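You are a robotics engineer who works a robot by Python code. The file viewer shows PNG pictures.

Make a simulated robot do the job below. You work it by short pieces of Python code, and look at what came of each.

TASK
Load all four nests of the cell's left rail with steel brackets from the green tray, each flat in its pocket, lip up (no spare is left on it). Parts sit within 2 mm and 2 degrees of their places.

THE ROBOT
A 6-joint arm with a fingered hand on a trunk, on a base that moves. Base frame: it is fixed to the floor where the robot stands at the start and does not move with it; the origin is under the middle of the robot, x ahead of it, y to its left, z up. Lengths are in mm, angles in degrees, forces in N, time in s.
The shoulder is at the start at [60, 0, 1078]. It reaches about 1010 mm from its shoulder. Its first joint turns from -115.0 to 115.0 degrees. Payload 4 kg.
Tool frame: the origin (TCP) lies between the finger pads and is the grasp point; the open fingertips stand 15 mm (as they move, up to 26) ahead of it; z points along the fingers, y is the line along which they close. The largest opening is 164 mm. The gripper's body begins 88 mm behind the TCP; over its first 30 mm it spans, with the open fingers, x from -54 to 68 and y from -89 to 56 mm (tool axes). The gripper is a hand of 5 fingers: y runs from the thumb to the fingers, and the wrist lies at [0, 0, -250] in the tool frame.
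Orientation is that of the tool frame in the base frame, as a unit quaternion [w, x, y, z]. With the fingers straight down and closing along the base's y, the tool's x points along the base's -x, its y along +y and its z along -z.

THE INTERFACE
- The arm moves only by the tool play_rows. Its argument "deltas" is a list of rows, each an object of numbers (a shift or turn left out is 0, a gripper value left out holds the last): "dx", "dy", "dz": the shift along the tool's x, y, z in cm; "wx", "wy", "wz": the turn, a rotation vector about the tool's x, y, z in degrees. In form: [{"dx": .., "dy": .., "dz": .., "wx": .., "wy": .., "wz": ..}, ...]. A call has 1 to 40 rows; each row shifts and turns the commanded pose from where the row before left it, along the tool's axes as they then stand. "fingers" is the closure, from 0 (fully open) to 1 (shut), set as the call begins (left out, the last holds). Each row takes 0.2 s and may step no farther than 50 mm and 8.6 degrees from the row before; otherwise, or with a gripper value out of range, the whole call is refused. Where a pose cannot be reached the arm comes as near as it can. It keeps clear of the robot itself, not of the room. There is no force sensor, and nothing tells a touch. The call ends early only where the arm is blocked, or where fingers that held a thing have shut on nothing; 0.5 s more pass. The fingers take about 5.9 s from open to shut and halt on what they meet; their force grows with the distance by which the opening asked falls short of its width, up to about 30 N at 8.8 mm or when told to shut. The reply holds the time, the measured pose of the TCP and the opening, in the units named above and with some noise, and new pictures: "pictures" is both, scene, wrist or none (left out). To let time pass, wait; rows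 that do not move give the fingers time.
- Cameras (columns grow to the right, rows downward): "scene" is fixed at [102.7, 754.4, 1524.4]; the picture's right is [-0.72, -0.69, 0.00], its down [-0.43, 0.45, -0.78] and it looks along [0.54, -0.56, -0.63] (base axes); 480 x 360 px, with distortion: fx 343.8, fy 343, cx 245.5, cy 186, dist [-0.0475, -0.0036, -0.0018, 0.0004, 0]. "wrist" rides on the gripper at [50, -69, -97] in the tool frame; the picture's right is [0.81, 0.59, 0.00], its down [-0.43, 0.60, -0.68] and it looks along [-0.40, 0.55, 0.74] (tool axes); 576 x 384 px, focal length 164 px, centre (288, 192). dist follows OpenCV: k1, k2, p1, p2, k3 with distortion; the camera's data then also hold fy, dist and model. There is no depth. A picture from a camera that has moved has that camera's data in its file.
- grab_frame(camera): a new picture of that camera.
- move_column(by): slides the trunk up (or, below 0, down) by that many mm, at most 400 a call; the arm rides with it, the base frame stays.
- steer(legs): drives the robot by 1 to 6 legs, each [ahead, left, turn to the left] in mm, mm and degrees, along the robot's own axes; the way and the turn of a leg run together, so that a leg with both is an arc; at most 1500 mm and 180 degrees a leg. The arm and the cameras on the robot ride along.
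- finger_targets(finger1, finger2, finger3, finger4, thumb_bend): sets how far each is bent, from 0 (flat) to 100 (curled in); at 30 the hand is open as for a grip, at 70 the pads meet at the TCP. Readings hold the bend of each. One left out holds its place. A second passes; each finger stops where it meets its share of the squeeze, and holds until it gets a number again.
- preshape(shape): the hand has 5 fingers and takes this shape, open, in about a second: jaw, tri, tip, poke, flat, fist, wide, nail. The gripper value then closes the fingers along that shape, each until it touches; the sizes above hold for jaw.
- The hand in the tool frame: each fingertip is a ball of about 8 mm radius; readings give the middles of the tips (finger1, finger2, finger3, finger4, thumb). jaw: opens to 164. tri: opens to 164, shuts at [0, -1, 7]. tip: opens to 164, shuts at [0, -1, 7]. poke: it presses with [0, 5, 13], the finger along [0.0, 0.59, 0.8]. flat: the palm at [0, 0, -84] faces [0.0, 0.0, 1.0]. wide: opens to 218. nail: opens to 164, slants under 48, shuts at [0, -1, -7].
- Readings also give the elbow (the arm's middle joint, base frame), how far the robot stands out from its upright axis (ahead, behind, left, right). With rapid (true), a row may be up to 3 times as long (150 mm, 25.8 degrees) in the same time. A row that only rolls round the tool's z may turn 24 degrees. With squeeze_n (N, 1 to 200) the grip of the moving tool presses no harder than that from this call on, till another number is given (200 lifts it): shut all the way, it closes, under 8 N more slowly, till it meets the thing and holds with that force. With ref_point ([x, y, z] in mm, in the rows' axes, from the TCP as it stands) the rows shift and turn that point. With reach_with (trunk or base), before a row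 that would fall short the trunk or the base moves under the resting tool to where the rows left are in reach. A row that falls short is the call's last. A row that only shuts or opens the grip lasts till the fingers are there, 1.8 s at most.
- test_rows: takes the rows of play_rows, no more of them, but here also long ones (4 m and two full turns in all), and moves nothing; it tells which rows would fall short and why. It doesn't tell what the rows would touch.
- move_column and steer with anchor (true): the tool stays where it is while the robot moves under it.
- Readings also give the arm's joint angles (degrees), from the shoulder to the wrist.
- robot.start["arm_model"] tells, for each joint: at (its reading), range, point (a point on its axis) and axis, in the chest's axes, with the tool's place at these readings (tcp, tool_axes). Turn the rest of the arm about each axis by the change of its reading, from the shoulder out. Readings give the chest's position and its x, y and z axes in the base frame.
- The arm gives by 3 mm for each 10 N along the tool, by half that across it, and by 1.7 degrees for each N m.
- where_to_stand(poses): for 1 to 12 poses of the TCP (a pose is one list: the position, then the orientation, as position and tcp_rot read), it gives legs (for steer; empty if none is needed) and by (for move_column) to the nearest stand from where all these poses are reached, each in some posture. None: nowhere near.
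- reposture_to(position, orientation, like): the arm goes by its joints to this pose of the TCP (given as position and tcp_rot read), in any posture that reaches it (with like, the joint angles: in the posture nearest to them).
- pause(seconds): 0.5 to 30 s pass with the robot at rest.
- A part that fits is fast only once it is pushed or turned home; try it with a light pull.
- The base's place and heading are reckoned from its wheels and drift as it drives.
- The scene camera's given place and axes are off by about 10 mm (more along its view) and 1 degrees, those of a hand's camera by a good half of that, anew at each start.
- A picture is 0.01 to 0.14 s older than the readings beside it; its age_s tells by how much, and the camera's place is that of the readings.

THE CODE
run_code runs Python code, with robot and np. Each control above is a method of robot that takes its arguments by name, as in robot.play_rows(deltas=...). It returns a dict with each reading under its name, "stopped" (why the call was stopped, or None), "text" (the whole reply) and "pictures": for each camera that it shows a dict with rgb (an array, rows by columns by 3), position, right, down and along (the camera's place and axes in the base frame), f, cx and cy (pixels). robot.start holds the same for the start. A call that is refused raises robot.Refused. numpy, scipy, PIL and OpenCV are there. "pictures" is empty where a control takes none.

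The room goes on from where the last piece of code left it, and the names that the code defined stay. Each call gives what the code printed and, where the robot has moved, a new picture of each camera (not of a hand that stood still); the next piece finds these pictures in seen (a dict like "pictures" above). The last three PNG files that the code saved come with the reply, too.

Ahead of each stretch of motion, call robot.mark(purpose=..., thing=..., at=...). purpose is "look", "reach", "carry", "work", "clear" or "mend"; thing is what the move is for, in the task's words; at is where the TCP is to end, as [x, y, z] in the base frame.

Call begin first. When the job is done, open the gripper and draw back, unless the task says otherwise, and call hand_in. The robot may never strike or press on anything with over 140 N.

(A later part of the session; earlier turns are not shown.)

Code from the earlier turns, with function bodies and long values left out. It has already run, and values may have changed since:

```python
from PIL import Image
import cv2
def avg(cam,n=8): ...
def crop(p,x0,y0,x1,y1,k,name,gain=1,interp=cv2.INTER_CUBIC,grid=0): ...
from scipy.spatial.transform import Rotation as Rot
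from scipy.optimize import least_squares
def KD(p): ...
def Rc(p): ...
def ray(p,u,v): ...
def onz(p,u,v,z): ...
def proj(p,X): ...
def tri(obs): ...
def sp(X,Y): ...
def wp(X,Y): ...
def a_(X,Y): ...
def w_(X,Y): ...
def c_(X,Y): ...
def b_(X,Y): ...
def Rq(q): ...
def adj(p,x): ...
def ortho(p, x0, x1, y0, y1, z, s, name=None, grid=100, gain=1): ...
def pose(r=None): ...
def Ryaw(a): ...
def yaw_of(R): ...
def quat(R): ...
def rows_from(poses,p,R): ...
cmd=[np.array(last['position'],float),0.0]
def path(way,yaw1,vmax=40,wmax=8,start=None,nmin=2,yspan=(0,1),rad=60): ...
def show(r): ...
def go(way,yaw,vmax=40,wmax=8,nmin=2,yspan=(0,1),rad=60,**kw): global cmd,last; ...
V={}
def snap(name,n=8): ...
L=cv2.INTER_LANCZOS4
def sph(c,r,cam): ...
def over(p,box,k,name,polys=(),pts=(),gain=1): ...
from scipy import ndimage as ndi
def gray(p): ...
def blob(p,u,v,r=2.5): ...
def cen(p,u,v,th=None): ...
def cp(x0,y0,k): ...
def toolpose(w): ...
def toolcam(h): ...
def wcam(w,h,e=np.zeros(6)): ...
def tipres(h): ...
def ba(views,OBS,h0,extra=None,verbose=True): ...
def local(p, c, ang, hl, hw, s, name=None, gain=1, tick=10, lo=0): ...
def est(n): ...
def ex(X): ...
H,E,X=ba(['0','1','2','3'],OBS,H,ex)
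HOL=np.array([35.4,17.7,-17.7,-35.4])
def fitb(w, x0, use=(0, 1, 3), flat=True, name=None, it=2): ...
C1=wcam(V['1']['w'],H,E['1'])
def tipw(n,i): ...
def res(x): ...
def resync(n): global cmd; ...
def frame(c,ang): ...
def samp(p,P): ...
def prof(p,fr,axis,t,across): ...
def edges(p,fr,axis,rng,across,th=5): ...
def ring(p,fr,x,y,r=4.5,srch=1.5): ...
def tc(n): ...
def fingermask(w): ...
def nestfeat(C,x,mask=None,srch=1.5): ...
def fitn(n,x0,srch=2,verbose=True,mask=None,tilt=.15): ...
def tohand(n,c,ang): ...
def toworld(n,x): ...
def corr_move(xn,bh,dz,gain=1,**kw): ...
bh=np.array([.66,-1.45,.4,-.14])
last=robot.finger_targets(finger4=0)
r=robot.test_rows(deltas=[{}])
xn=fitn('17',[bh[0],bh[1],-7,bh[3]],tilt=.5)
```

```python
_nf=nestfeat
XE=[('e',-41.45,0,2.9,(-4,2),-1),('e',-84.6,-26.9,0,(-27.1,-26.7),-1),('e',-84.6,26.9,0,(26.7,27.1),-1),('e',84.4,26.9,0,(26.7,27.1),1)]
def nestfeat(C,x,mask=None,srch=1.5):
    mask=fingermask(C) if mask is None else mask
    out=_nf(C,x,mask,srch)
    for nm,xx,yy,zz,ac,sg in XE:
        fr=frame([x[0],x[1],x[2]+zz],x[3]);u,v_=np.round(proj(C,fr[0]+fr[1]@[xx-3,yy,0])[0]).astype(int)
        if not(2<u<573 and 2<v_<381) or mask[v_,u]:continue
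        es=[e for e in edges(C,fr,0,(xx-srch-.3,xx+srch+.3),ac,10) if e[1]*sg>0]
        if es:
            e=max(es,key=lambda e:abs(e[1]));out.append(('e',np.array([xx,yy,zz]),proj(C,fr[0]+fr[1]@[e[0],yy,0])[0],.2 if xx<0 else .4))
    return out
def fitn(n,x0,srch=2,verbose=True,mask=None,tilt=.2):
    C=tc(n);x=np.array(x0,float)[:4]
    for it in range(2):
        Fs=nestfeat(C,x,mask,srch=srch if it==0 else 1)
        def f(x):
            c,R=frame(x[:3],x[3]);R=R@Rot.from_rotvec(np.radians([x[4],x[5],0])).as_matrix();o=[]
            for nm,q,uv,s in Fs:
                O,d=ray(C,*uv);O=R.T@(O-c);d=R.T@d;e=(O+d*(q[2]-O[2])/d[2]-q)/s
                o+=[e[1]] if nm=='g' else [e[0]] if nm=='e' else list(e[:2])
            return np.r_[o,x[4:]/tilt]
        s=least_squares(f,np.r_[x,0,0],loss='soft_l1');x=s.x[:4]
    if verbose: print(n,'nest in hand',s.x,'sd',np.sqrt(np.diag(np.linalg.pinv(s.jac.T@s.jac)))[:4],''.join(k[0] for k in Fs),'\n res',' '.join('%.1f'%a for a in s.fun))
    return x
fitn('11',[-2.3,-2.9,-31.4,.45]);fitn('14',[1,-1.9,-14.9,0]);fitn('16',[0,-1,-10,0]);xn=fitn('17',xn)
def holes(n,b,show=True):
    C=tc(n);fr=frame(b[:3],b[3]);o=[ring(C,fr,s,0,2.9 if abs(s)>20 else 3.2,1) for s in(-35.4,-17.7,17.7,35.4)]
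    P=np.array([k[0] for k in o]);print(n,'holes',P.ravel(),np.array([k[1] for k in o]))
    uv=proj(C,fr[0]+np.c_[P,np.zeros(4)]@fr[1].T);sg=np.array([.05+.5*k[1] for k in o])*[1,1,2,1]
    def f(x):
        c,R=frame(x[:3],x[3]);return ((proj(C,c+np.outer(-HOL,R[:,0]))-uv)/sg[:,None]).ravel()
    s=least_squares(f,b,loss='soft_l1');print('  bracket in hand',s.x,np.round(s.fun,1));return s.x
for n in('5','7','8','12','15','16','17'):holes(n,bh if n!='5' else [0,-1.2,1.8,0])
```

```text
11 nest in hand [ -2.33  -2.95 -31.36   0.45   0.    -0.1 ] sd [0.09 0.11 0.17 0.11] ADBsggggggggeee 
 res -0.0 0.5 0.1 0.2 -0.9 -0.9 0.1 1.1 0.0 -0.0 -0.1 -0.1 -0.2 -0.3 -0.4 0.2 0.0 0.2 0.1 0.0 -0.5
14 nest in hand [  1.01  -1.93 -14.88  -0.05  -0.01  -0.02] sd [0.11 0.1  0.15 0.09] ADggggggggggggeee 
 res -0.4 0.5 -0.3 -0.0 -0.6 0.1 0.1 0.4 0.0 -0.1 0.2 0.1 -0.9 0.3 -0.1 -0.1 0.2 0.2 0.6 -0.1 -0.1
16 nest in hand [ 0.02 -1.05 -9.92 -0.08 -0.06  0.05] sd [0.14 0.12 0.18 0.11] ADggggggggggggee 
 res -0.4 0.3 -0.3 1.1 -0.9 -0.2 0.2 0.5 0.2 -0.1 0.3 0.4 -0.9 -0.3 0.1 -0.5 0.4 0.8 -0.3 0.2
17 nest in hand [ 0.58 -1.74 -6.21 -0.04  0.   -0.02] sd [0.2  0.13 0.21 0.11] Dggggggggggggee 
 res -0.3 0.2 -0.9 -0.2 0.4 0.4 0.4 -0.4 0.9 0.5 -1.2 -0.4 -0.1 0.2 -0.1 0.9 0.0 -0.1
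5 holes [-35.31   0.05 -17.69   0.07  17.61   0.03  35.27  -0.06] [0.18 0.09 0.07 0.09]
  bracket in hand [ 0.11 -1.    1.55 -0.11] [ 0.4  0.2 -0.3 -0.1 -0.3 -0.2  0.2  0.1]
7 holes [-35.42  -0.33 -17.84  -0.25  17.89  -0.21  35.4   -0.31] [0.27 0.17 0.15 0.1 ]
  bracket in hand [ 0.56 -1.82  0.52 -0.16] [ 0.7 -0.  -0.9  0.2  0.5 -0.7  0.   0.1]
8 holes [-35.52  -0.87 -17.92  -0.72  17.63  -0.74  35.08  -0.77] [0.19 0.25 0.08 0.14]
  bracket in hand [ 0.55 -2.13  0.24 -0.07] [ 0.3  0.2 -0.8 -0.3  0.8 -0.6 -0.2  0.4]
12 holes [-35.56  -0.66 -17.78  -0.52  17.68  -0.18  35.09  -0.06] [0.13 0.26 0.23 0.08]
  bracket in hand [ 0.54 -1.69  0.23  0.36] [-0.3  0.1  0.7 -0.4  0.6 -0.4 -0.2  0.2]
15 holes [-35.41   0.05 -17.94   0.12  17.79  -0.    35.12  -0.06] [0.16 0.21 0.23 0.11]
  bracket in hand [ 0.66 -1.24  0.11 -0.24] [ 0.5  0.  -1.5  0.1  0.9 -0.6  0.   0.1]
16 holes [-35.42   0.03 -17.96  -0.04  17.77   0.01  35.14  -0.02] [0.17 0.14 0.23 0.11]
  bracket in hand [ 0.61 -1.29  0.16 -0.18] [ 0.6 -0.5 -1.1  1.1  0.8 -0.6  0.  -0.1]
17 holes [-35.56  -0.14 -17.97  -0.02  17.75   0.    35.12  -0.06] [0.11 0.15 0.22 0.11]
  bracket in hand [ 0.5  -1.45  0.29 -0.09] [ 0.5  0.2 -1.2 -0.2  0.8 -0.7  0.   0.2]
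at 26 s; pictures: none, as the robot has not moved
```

```python
bh=np.array([.58,-1.4,.2,-.15])
corr_move(xn,bh,-4.0,gain=.8,vmax=2.1)
print(last['shape'],last['bend'])
v=snap('18',24)
xn=fitn('18',[bh[0],bh[1],-2.7,bh[3]],tilt=.4);holes('18',bh)
Image.fromarray(np.vstack([local(tc(n),bh[:3],0,55,14,.08,tick=5,gain=1.2) for n in('17','18')])).save('b.png')
```

```text
move [-0.02 -0.27 -4.  ] 0.11388419250995421
2 rows
{'stopped': None, 't': 26.8, 'position': [735.6, 433.1, 905.8], 'grip_width': 99.1, 'joint angles': [-12.4, 51.1, 0.0, 60.4, -0.1, 68.3, -74.3], 'robot x, y, heading': [-1.0, 283.2, 0.2], 'trunk travel left (down, up)': [-606.0, 384.0]}
yaw -3.09 z axis [0.002, -0.0001, -1.0] tips [[112.4, -36.5, -10.9], [6.6, 11.2, -6.4], [-7.6, 10.6, -6.7], [-99.8, -32.6, -0.3], [0.7, -14.5, -8.6]]
fingers [0.0, 73.0, 73.0, 18.0, 61.0]
18 nest in hand [ 0.21 -1.64 -4.42 -0.53  0.1   0.22] sd [0.2  0.16 0.29 0.17] Dgggggggggggee 
 res -0.6 0.7 -1.4 -0.4 0.6 0.3 0.3 -0.4 0.5 0.4 -0.4 0.1 -0.4 -0.0 1.8 0.2 0.6
18 holes [-35.39   0.09 -17.8    0.09  18.01  -0.05  35.36  -0.14] [0.1  0.16 0.25 0.1 ]
  bracket in hand [ 0.58 -1.39  0.16 -0.34] [ 0.4 -0.  -1.1  0.1  0.9 -0.6  0.   0. ]
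at 27 s; pictures: scene, wrist, b.png
```

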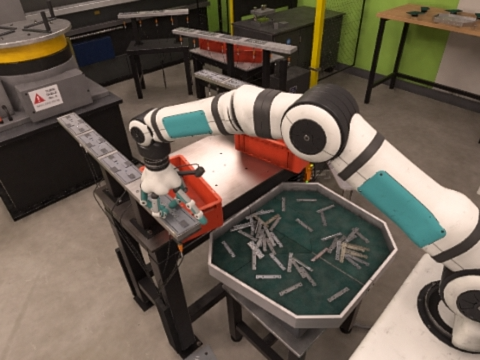

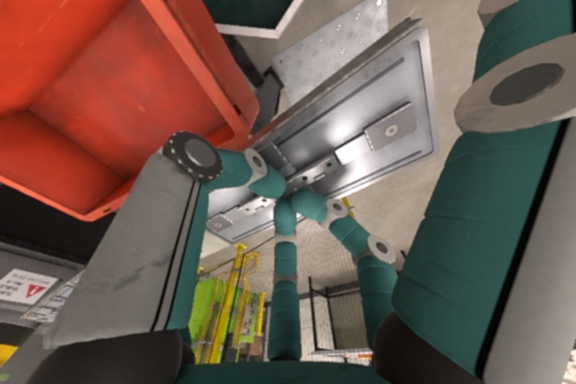

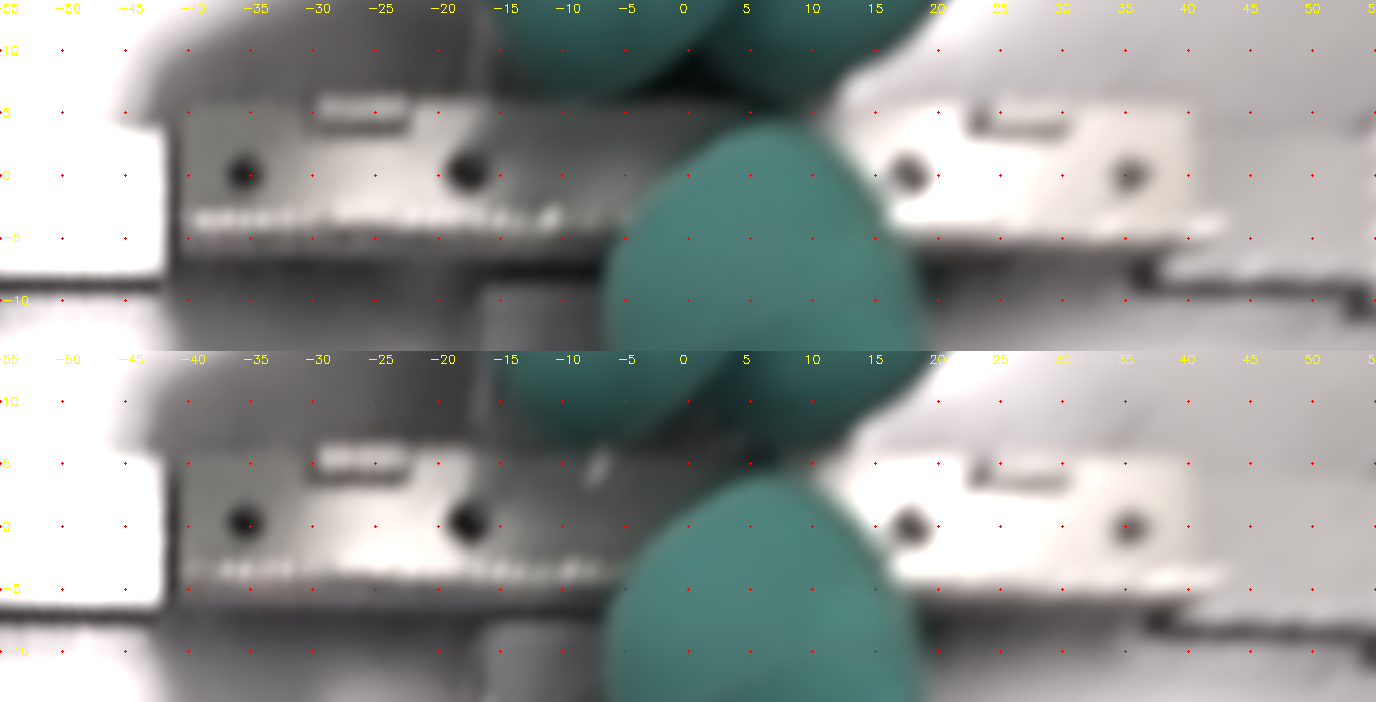

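```python
robot.mark(purpose='clear',thing='steel bracket in the first nest',at=[735,432,935])
last=robot.play_rows(deltas=[dict(dz=-0.12)],fingers=0.86,squeeze_n=9);cmd[0]=cmd[0]+[0,0,1.2];show(last);print(last['shape'],last['bend'])
if last['shape']!='nail':
    go([cmd[0]+[0,0,30]],cmd[1],vmax=20)
print(robot.test_rows(deltas=[{}])['text'])
```

```text
{'stopped': None, 't': 27.5, 'position': [735.5, 433.0, 905.4], 'grip_width': 12.7, 'joint angles': [-12.4, 51.2, 0.0, 60.3, 0.0, 68.5, -74.4], 'robot x, y, heading': [-1.0, 283.2, 0.2], 'trunk travel left (down, up)': [-606.0, 384.0]}
yaw -3.09 z axis [-0.0021, -0.0039, -1.0] tips [[112.4, -36.5, -10.9], [7.5, 10.8, -8.0], [-7.0, 10.7, -8.3], [-100.5, -32.6, -1.7], [0.7, -14.5, -8.6]]
nail [0.0, 73.0, 73.0, 17.0, 61.0]
every row is in reach
fingertips at the last pose, as now bent (base frame): [[620.0, 404.0, 916.0], [727.0, 445.0, 913.0], [743.0, 444.0, 913.0], [833.0, 395.0, 907.0], [733.0, 418.0, 913.0]]
at 28 s; pictures: scene, wrist
```

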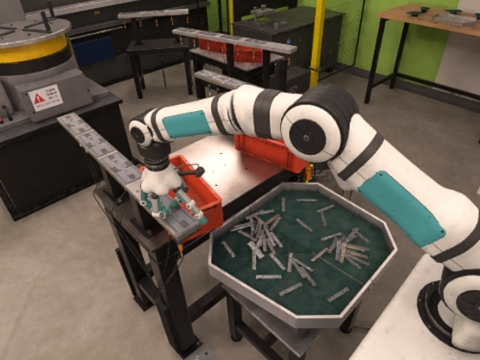

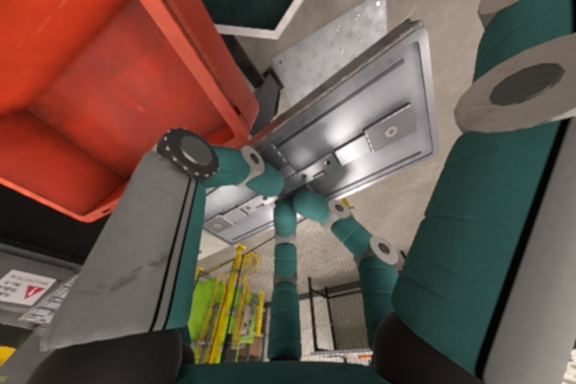

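```python
print(robot.test_rows(deltas=[{}])['text'])
v=snap('19',24)
crop(v['w'],200,90,420,250,7,'a.png',grid=20,interp=L)
xn=fitn('19',tohand('19',[734.5,430.6,901.3],-3.55),tilt=.4)
```

```text
every row is in reach
fingertips at the last pose, as now bent (base frame): [[620.0, 404.0, 916.0], [725.0, 448.0, 913.0], [745.0, 446.0, 913.0], [833.0, 395.0, 907.0], [733.0, 415.0, 913.0]]
19 nest in hand [ 0.52 -1.42 -3.8  -0.58 -0.    0.11] sd [0.2  0.16 0.28 0.16] Dgggggggggggee 
 res -0.5 0.9 -1.3 -0.3 0.6 0.2 0.4 -0.2 0.8 -0.1 -0.5 -0.1 -0.1 -0.1 1.4 -0.0 0.3
at 28 s; pictures: scene, wrist, a.png
```

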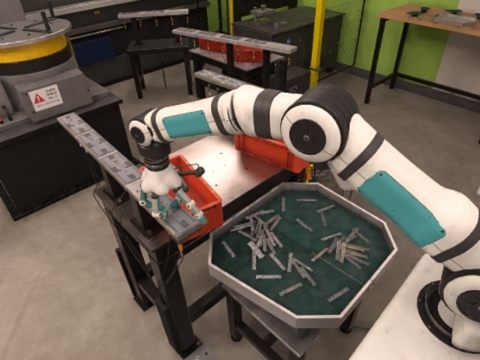

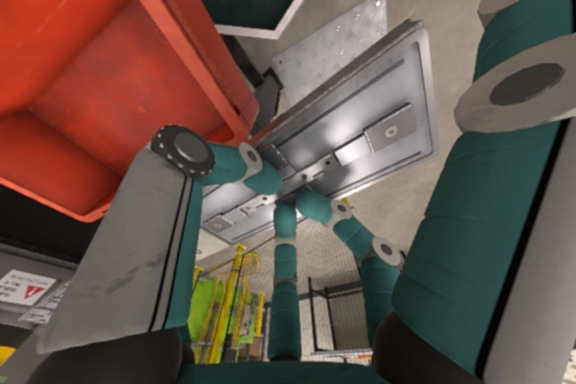

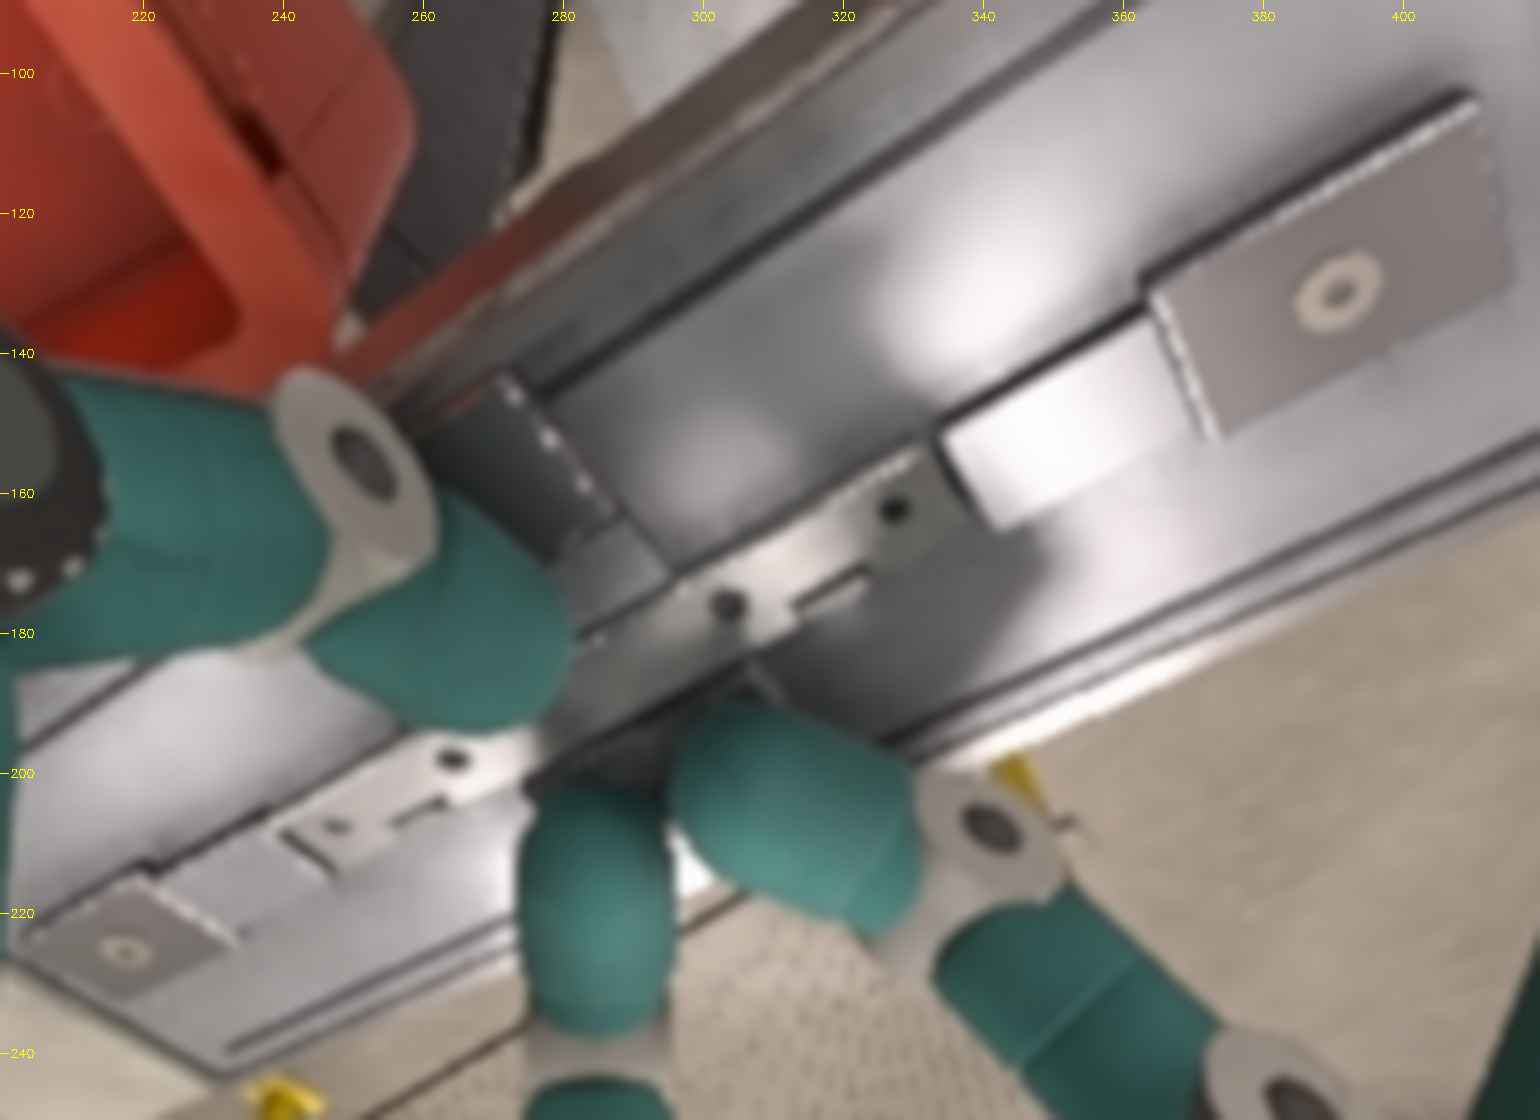

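```python
b=holes('19',xn+[0,0,1.2,0]);print('bracket minus nest',b-xn)
robot.mark(purpose='clear',thing='steel bracket in the first nest',at=[722,425,950])
go([cmd[0]+[0,0,20],cmd[0]+[-12,-8,45]],cmd[1],vmax=20,fingers=0.84)
print(last['bend'])
v=snap('20',24)
crop(v['w'],200,90,420,250,7,'a.png',grid=20,interp=L)
def mask_empty(w):
    r=w['rgb'];m=ndi.binary_closing((r[...,1]-r[...,0])>7,iterations=3).astype(np.uint8)
    cv2.fillPoly(m,[np.array([[140,120],[205,120],[250,137],[262,160],[255,180],[195,190],[195,384],[0,384]]),np.array([[410,0],[575,0],[575,383],[380,383],[385,220],[410,135]])],1)
    return ndi.binary_dilation(m,iterations=2)
xn=fitn('20',tohand('20',[734.5,430.6,901.3],-3.55),mask=mask_empty(v['w']));print(toworld('20',xn))
local(tc('20'),xn[:3]+[0,0,1.2],xn[3],60,18,.085,'b.png',tick=5,gain=1.1)
```

```text
19 holes [-34.82   0.01 -17.33   0.39  18.44   0.77  36.45   1.04] [0.17 0.29 0.09 0.11]
  bracket in hand [ 0.97 -1.29 -2.02  0.23] [ 0.6 -0.1 -2.3  0.4 -0.7  0.4  0.4 -0.3]
bracket minus nest [0.45 0.13 1.78 0.8 ]
4 rows
{'stopped': None, 't': 29.1, 'position': [723.5, 426.1, 949.8], 'grip_width': 26.7, 'joint angles': [-12.0, 46.0, 0.0, 62.7, 0.0, 71.3, -74.7], 'robot x, y, heading': [-1.0, 283.2, 0.2], 'trunk travel left (down, up)': [-606.0, 384.0]}
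yaw -3.09 z axis [-0.0021, -0.0039, -1.0] tips [[113.1, -36.6, -11.4], [13.2, 17.9, -6.9], [-12.7, 17.3, -7.6], [-112.0, -37.1, -10.3], [-0.3, -20.9, -8.5]]
[0.0, 69.0, 70.0, 0.0, 58.0]
20 nest in hand [ 12.53   6.18 -48.24  -0.64  -0.02  -0.1 ] sd [0.11 0.11 0.21 0.09] ADCgggggggggggggggeeee 
 res -0.3 0.3 0.4 0.8 -0.4 0.8 -0.3 -0.2 -0.1 -0.0 0.0 -0.1 0.3 0.3 0.0 -0.3 -0.2 -0.2 -0.1 -0.1 -0.1 -1.5 0.6 1.1 0.1 -0.1 -0.5
[734.65 430.46 902.77  -3.75]
at 29 s; pictures: scene, wrist, a.png, b.png
```

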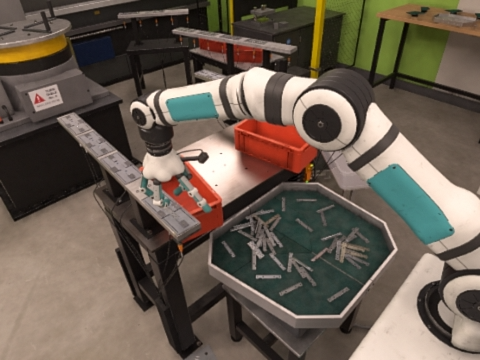

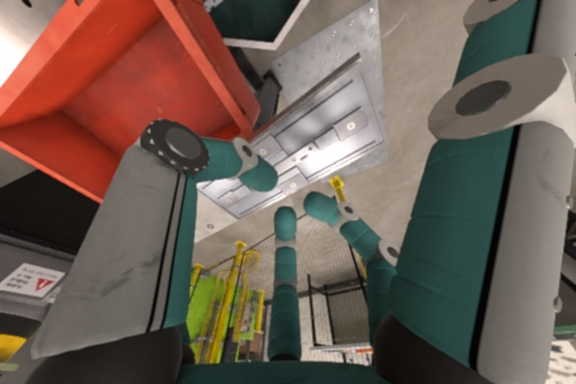

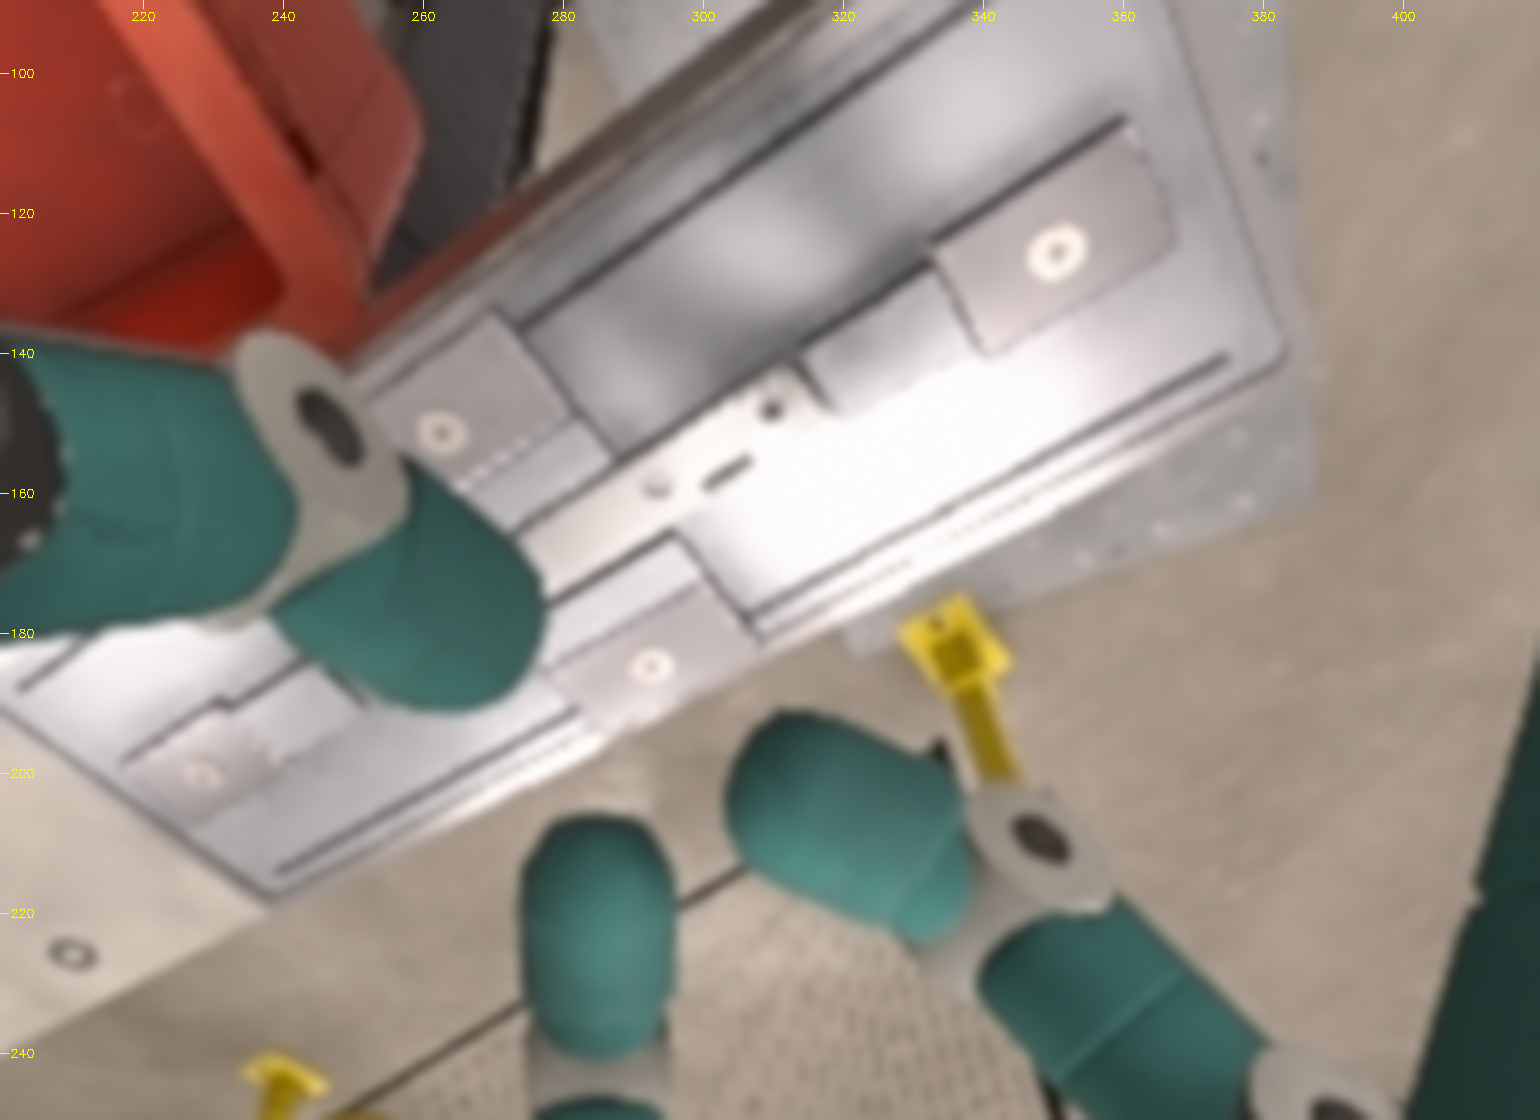

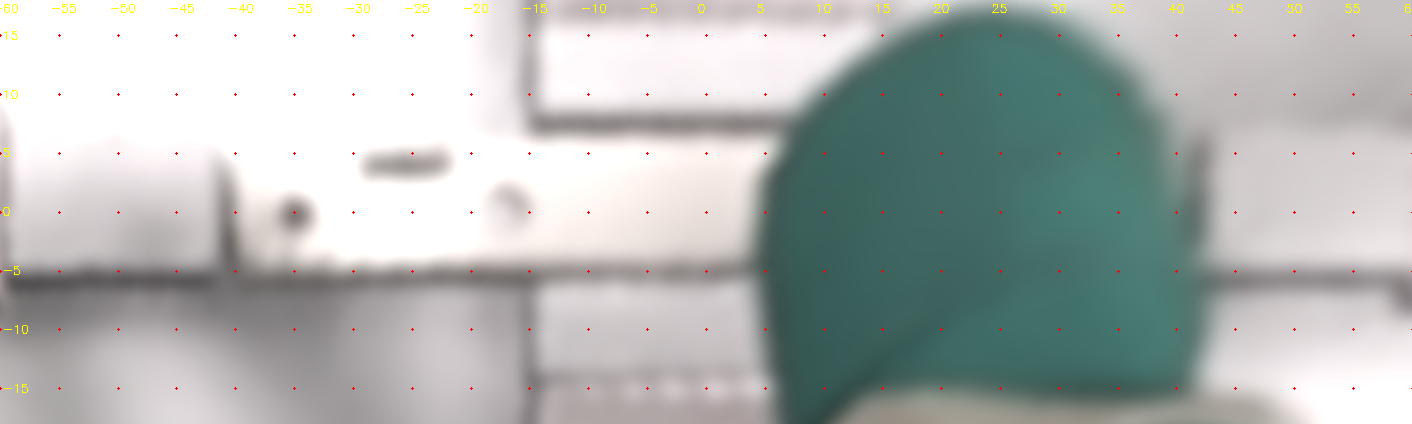

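```python
robot.mark(purpose='reach',thing='second steel bracket in the green tray',at=[534,247,607])
go([[555,268,945],[534,247,672]],43.5,fingers=0.84,rad=110)
v=snap('21',24)
crop(v['w'],0,0,576,384,3,'a.png',grid=20)
C=wcam(v['w'],H);ortho(C,380,760,40,400,609.8,.3,'b.png',50)
local(C,[534,246,609.8],43.5,60,20,.085,'c.png',tick=5)
```

```text
16 rows
{'stopped': None, 't': 32.6, 'position': [534.5, 245.8, 672.1], 'grip_width': 26.7, 'joint angles': [4.7, 48.4, 0.0, 109.7, -0.1, 22.2, -137.9], 'robot x, y, heading': [-1.0, 283.2, 0.2], 'trunk travel left (down, up)': [-606.0, 384.0]}
yaw 43.54 z axis [-0.01, -0.0019, -0.9999] tips [[113.9, -36.7, -10.8], [13.2, 17.9, -6.9], [-12.7, 17.3, -7.6], [-112.5, -36.5, -11.2], [-0.3, -20.9, -8.5]]
at 33 s; pictures: scene, wrist, a.png, b.png, c.png
```

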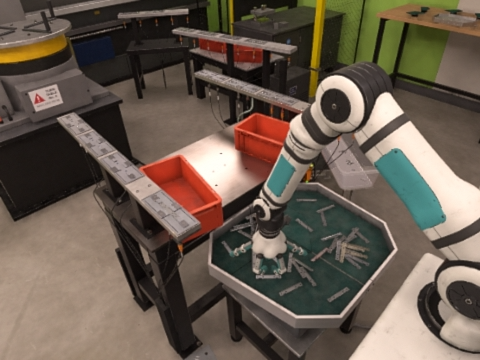

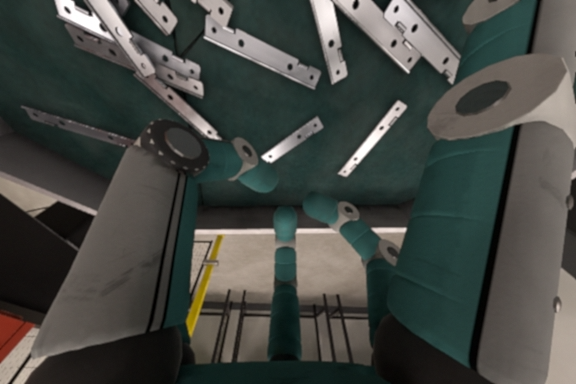

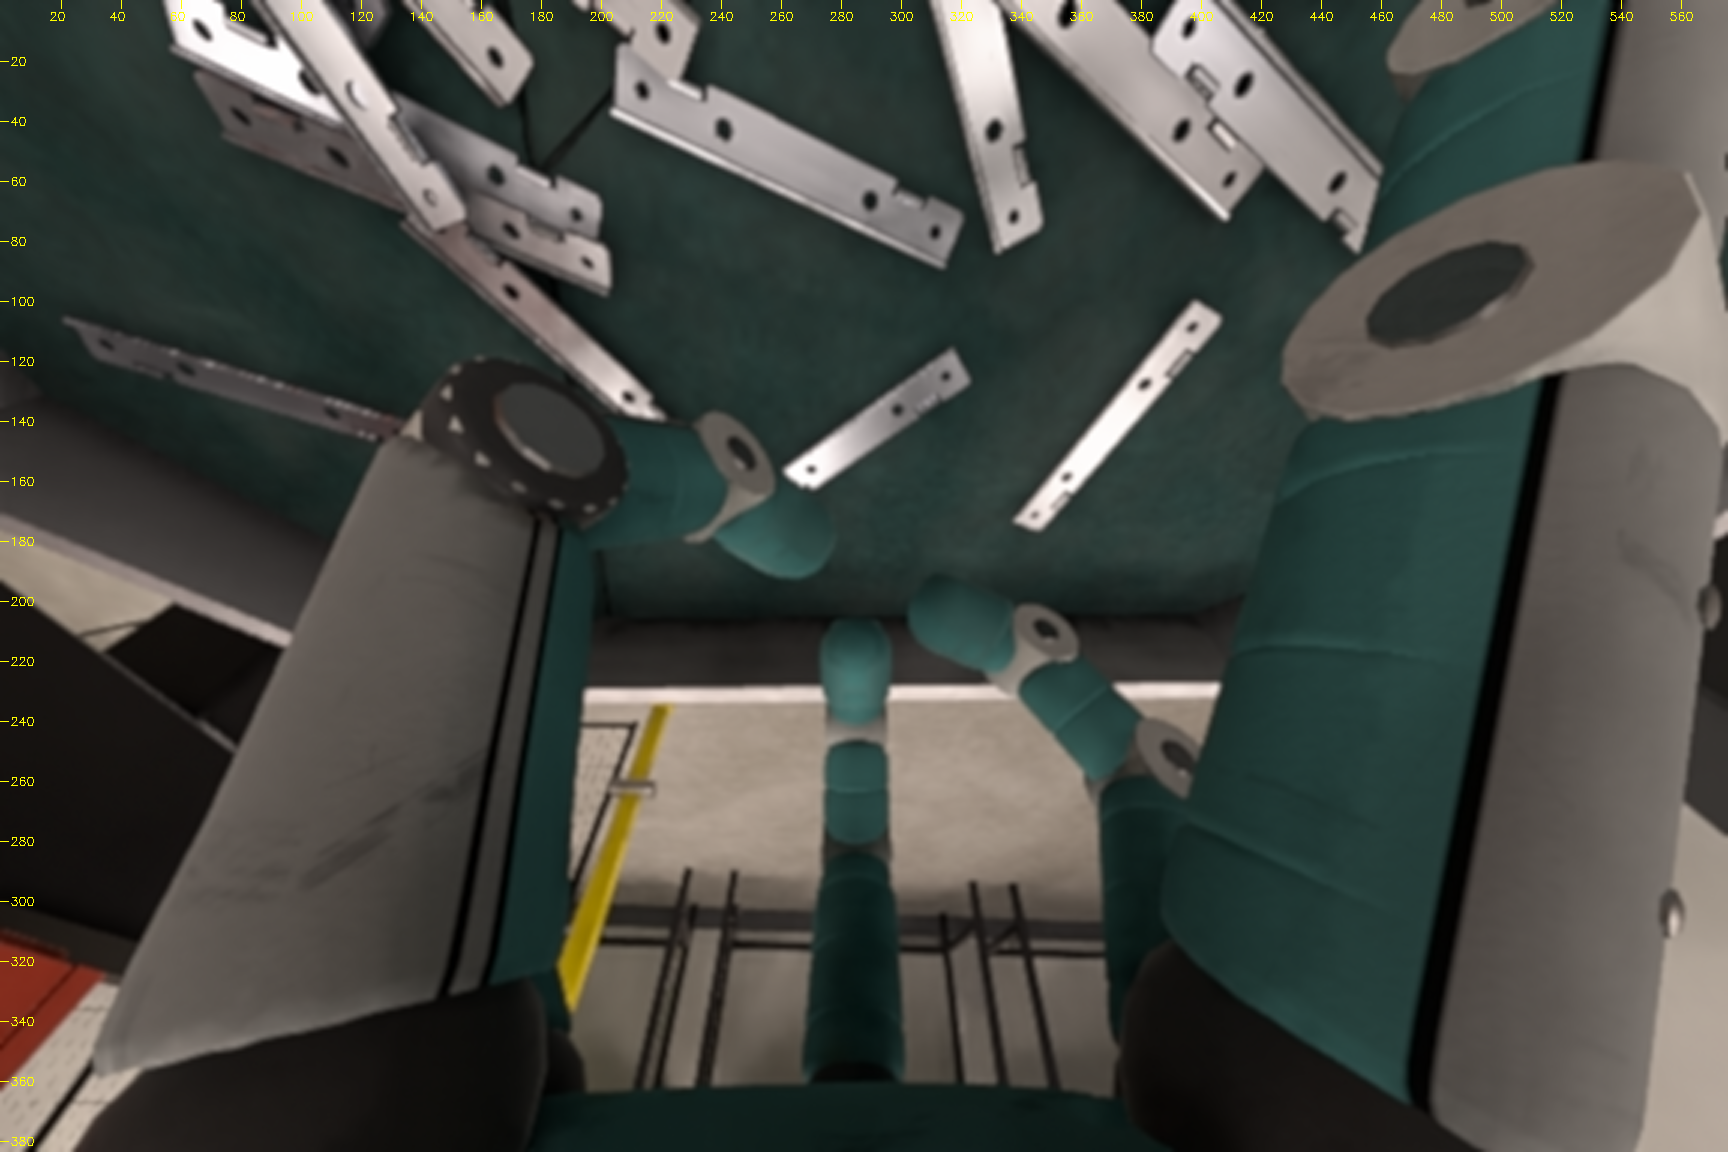

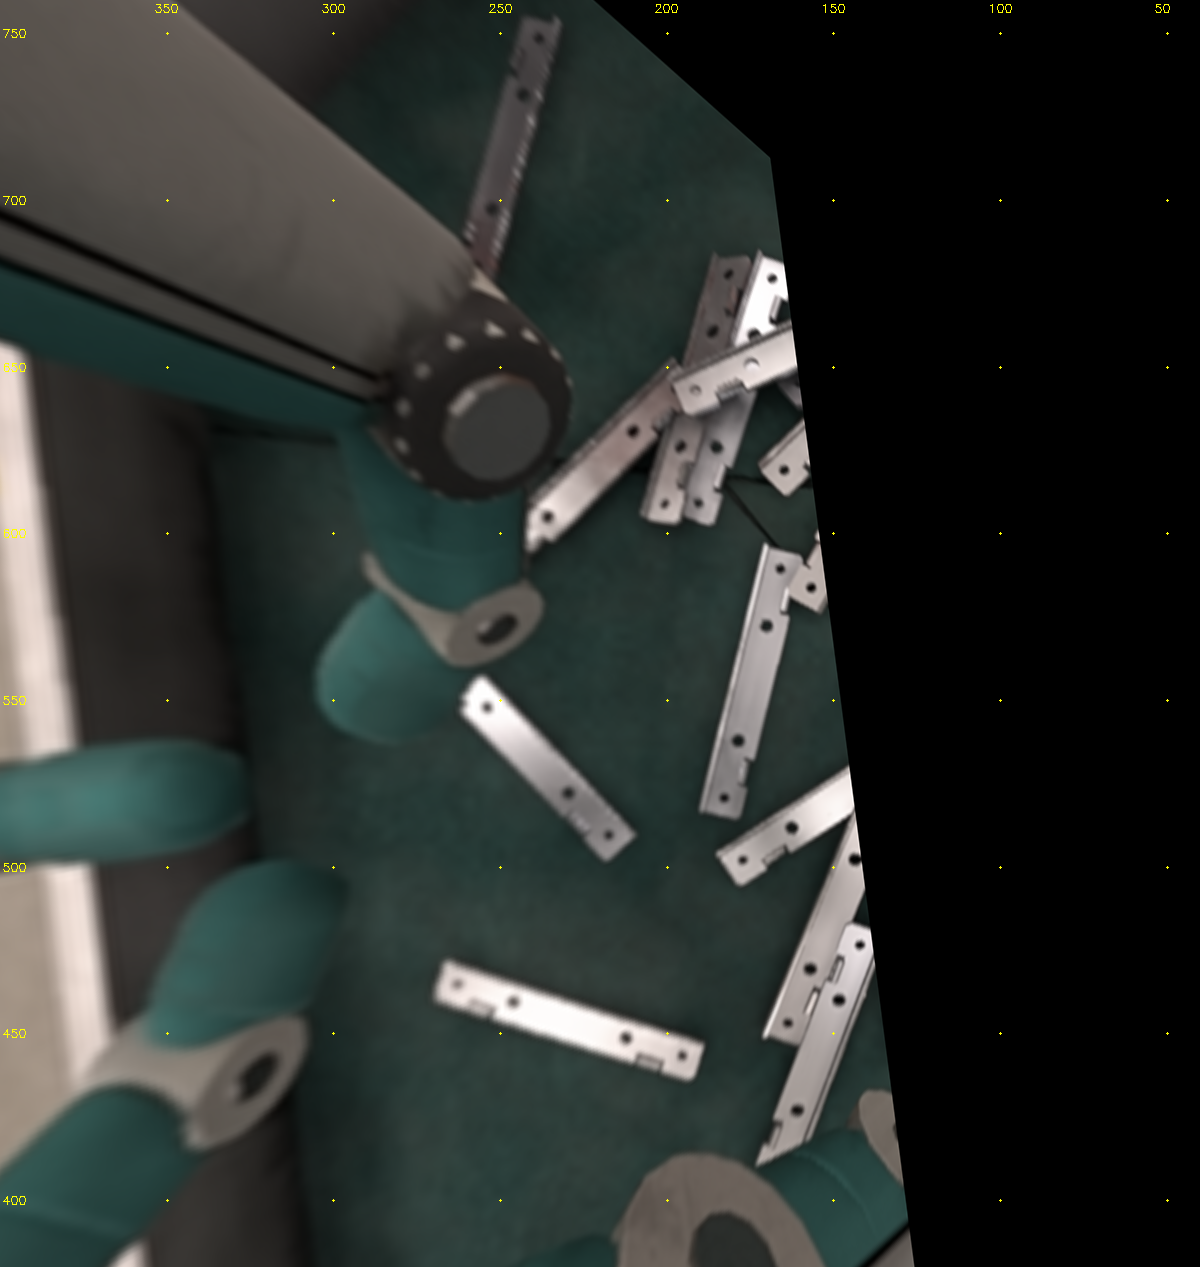

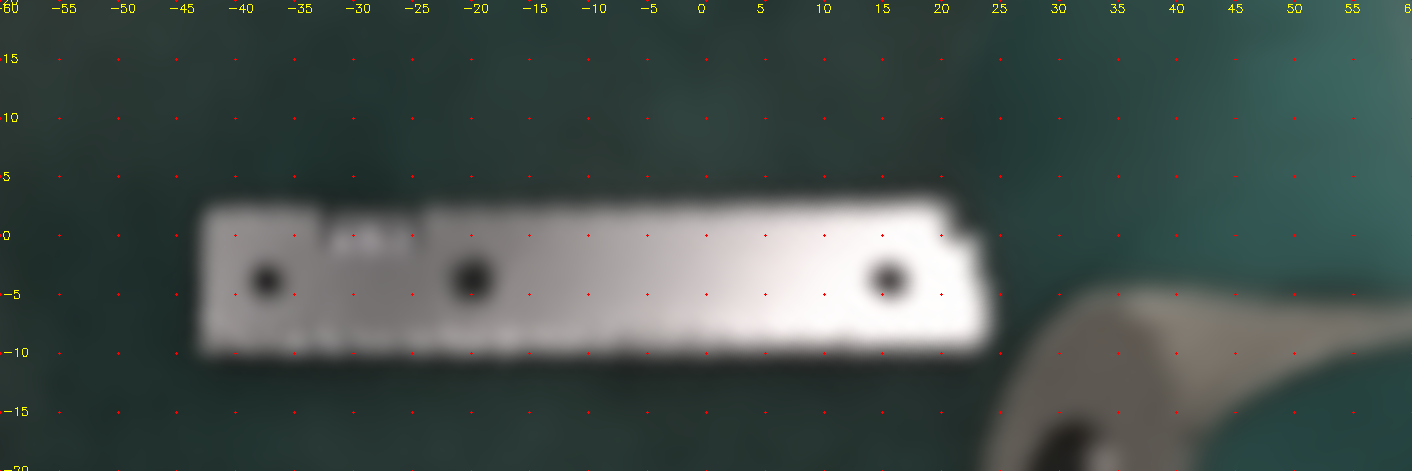

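```python
def fitw(C,pts,ss,free=False,z0=609.8):
    # bracket from holes given roughly in world xy, with their places ss along it
    uv=[];
    for q in pts:
        fr=frame([q[0],q[1],z0],0);c,e=ring(C,fr,0,0,3,1.5);uv.append(proj(C,fr[0]+[c[0],c[1],0])[0])
    uv=np.array(uv);P=np.array(pts,float);d=(P[-1]-P[0])/(ss[-1]-ss[0]);c0=P[0]-d*ss[0]
    def f(x):
        c,R=frame(x[:3],x[3]);return np.r_[((proj(C,c+np.outer(ss,R[:,0]))-uv)/.12).ravel(),(x[2]-z0)/(20 if free else .5)]
    s=least_squares(f,[*c0,z0,np.degrees(np.arctan2(d[1],d[0]))]);print(s.x,np.round(s.fun,1));return s.x
C=wcam(V['21']['w'],H)
S3=[-35.4,-17.7,17.7];S4=S3+[35.4]
for fr_ in(True,False):
    b3=fitw(C,[(509.7,217.6),(522.3,229.6),(548,254)],S3,fr_)
    bb2=fitw(C,[(443.4,195.4),(448.6,212.3),(459.5,246),(464.7,263)],S4,fr_)
    b13=fitw(C,[(520.8,182.8),(537.8,178.6),(572.2,170.2),(589.4,166)],S4,fr_)
    fitw(C,[(476.6,142.2),(460,148.4),(427,161)],S3,fr_);fitw(C,[(453.2,163.6),(469.4,157),(502.4,143.6)],S3,fr_)
p,R=est('21');print(p,R[:,2],yaw_of(R))
ortho(C1,380,620,0,260,610,.25,'a.png',20)
ortho(wcam(V['8']['w'],H),480,800,-120,330,610,.35,'b.png',50)
crop(V['21']['w'],190,0,340,100,9,'c.png',grid=20,interp=L)
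```

```text
[535.09 242.02 609.33  43.57] [ 0.2 -0.1 -0.3  0.1  0.1 -0.1 -0. ]
[454.07 229.2  609.71  72.34] [ 0.3 -0.  -0.5  0.2  0.4 -0.5 -0.2  0.4 -0. ]
[555.12 174.4  609.74 -13.78] [ 0.1 -0.6 -0.4  0.2  0.8  1.3 -0.5 -0.9 -0. ]
[443.47 154.66 609.66 159.26] [-0.2  0.2  0.4 -0.3 -0.1  0.1 -0. ]
[485.7  150.41 609.37 -22.07] [ 0.9 -0.3 -1.3  0.5  0.4 -0.2 -0. ]
[535.11 241.93 609.55  43.58] [ 0.4 -0.2 -0.3  0.1 -0.2  0.2 -0.5]
[454.08 229.19 609.73  72.34] [ 0.3 -0.1 -0.5  0.2  0.4 -0.5 -0.2  0.4 -0.1]
[555.12 174.4  609.75 -13.78] [ 0.1 -0.5 -0.4  0.2  0.8  1.3 -0.5 -0.9 -0.1]
[443.5  154.67 609.71 159.26] [-0.3  0.1  0.3 -0.3 -0.   0.2 -0.2]
[485.76 150.43 609.5  -22.07] [ 1.1 -0.2 -1.3  0.6  0.2 -0.3 -0.6]
[533.6  243.53 672.56] [-0.01 -0.   -1.  ] 43.46925248328461
at 33 s; pictures: a.png, b.png, c.png
```

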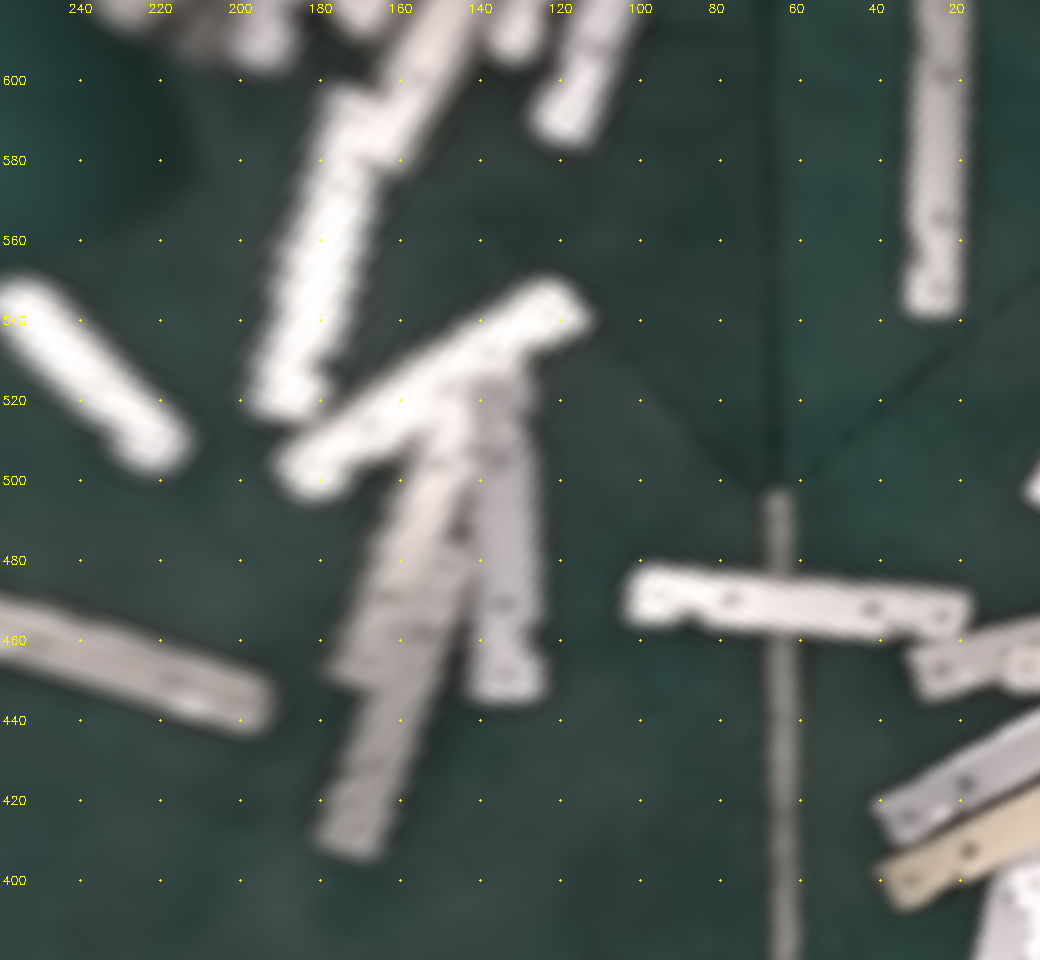

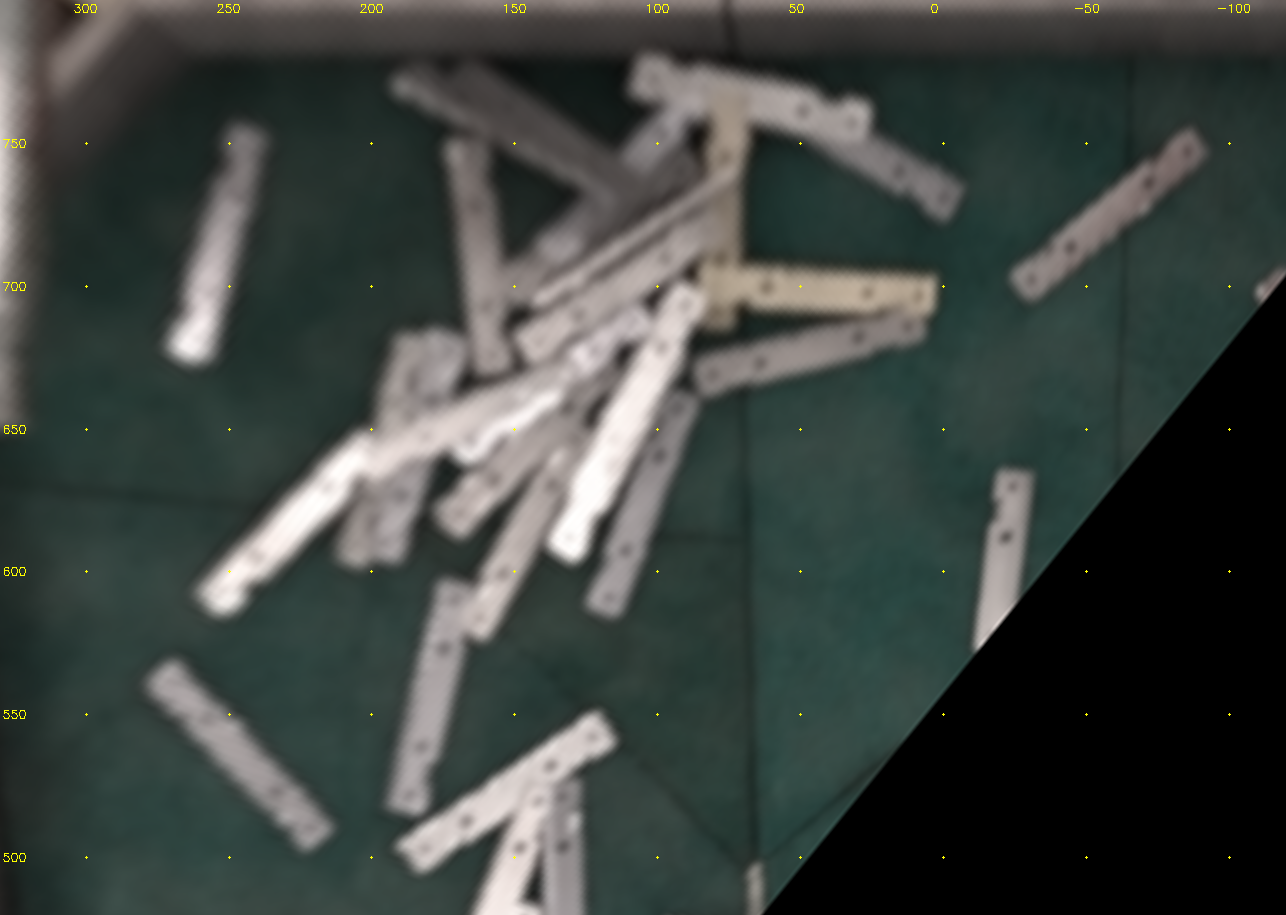

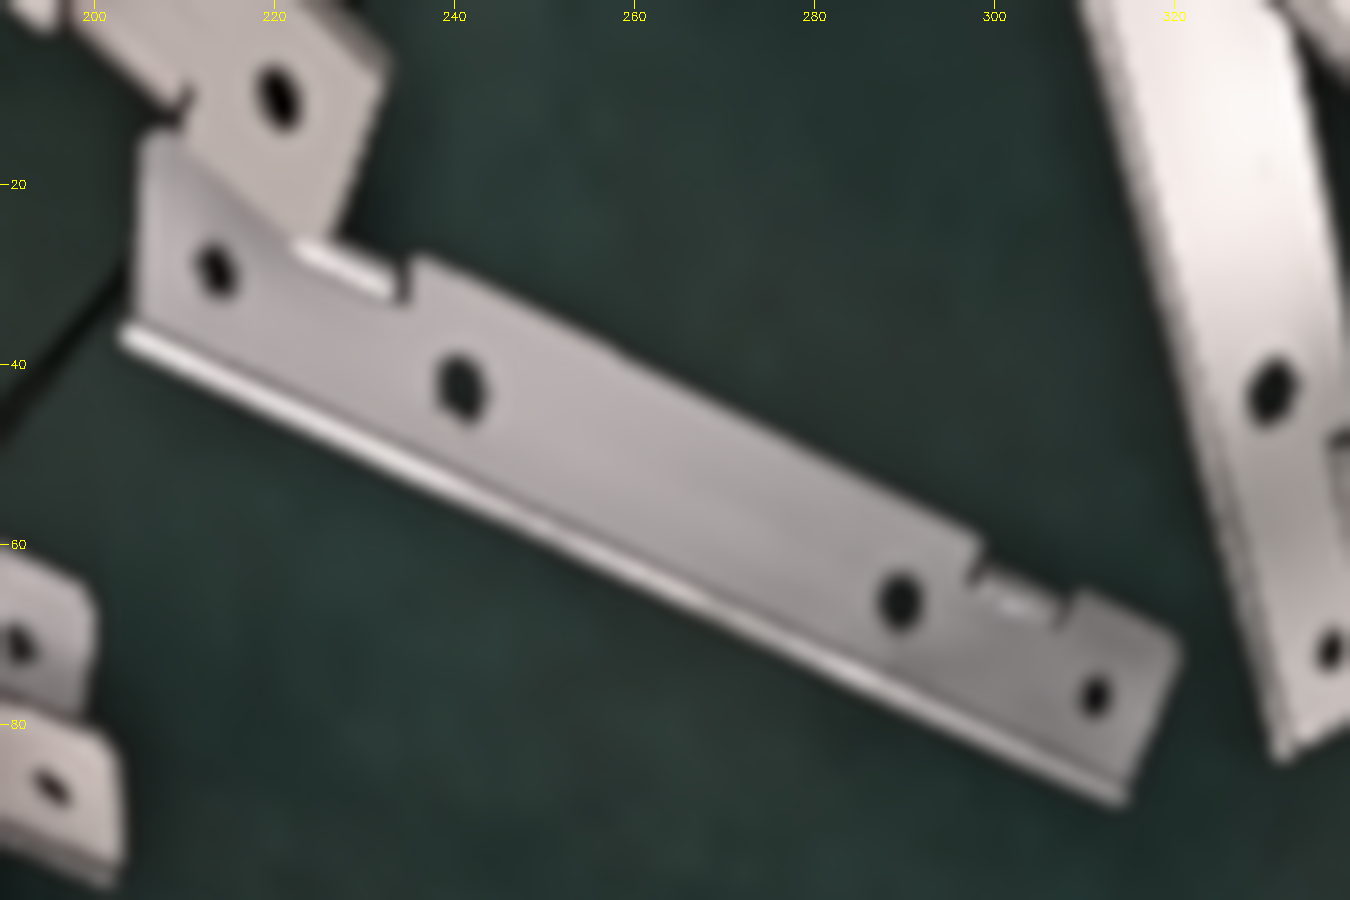

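```python
go([cmd[0]+np.array([534.07,243.1,614])-p],43.6,vmax=25)
v=snap('22',16)
b=holes('22',tohand('22',b3[:3],b3[3]))
x=fitb(v['w'],[-b[0],b[1],-b[2],-b[3],0],use=(0,1,3),name='a.png')
crop(v['s'],230,215,320,295,11,'b.png',grid=10)
```

```text
4 rows
{'stopped': None, 't': 33.7, 'position': [535.8, 243.5, 611.7], 'grip_width': 26.7, 'joint angles': [4.8, 57.1, 0.0, 105.3, -0.2, 17.9, -137.9], 'robot x, y, heading': [-1.0, 283.2, 0.2], 'trunk travel left (down, up)': [-606.0, 384.0]}
yaw 43.43 z axis [-0.0045, 0.0004, -1.0] tips [[113.9, -36.7, -10.8], [13.2, 17.9, -6.9], [-12.7, 17.3, -7.6], [-112.5, -36.5, -11.2], [-0.3, -20.9, -8.5]]
22 holes [-35.56  -0.84 -17.98  -0.71  17.46  -0.51  35.16  -0.4 ] [0.08 0.06 0.06 0.13]
  bracket in hand [ 0.12 -1.33 -3.58  0.33] [ 0.7 -0.2 -1.   0.4  0.1 -0.1  0.2 -0.2]
bracket in tool [-0.23 -1.18  3.78 -0.3   0.01] res [ 0.16 -0.03 -0.23  0.08  0.07 -0.05] uv [327.68 160.42 304.6  173.79 248.75 205.83]
at 34 s; pictures: scene, wrist, a.png, b.png
```

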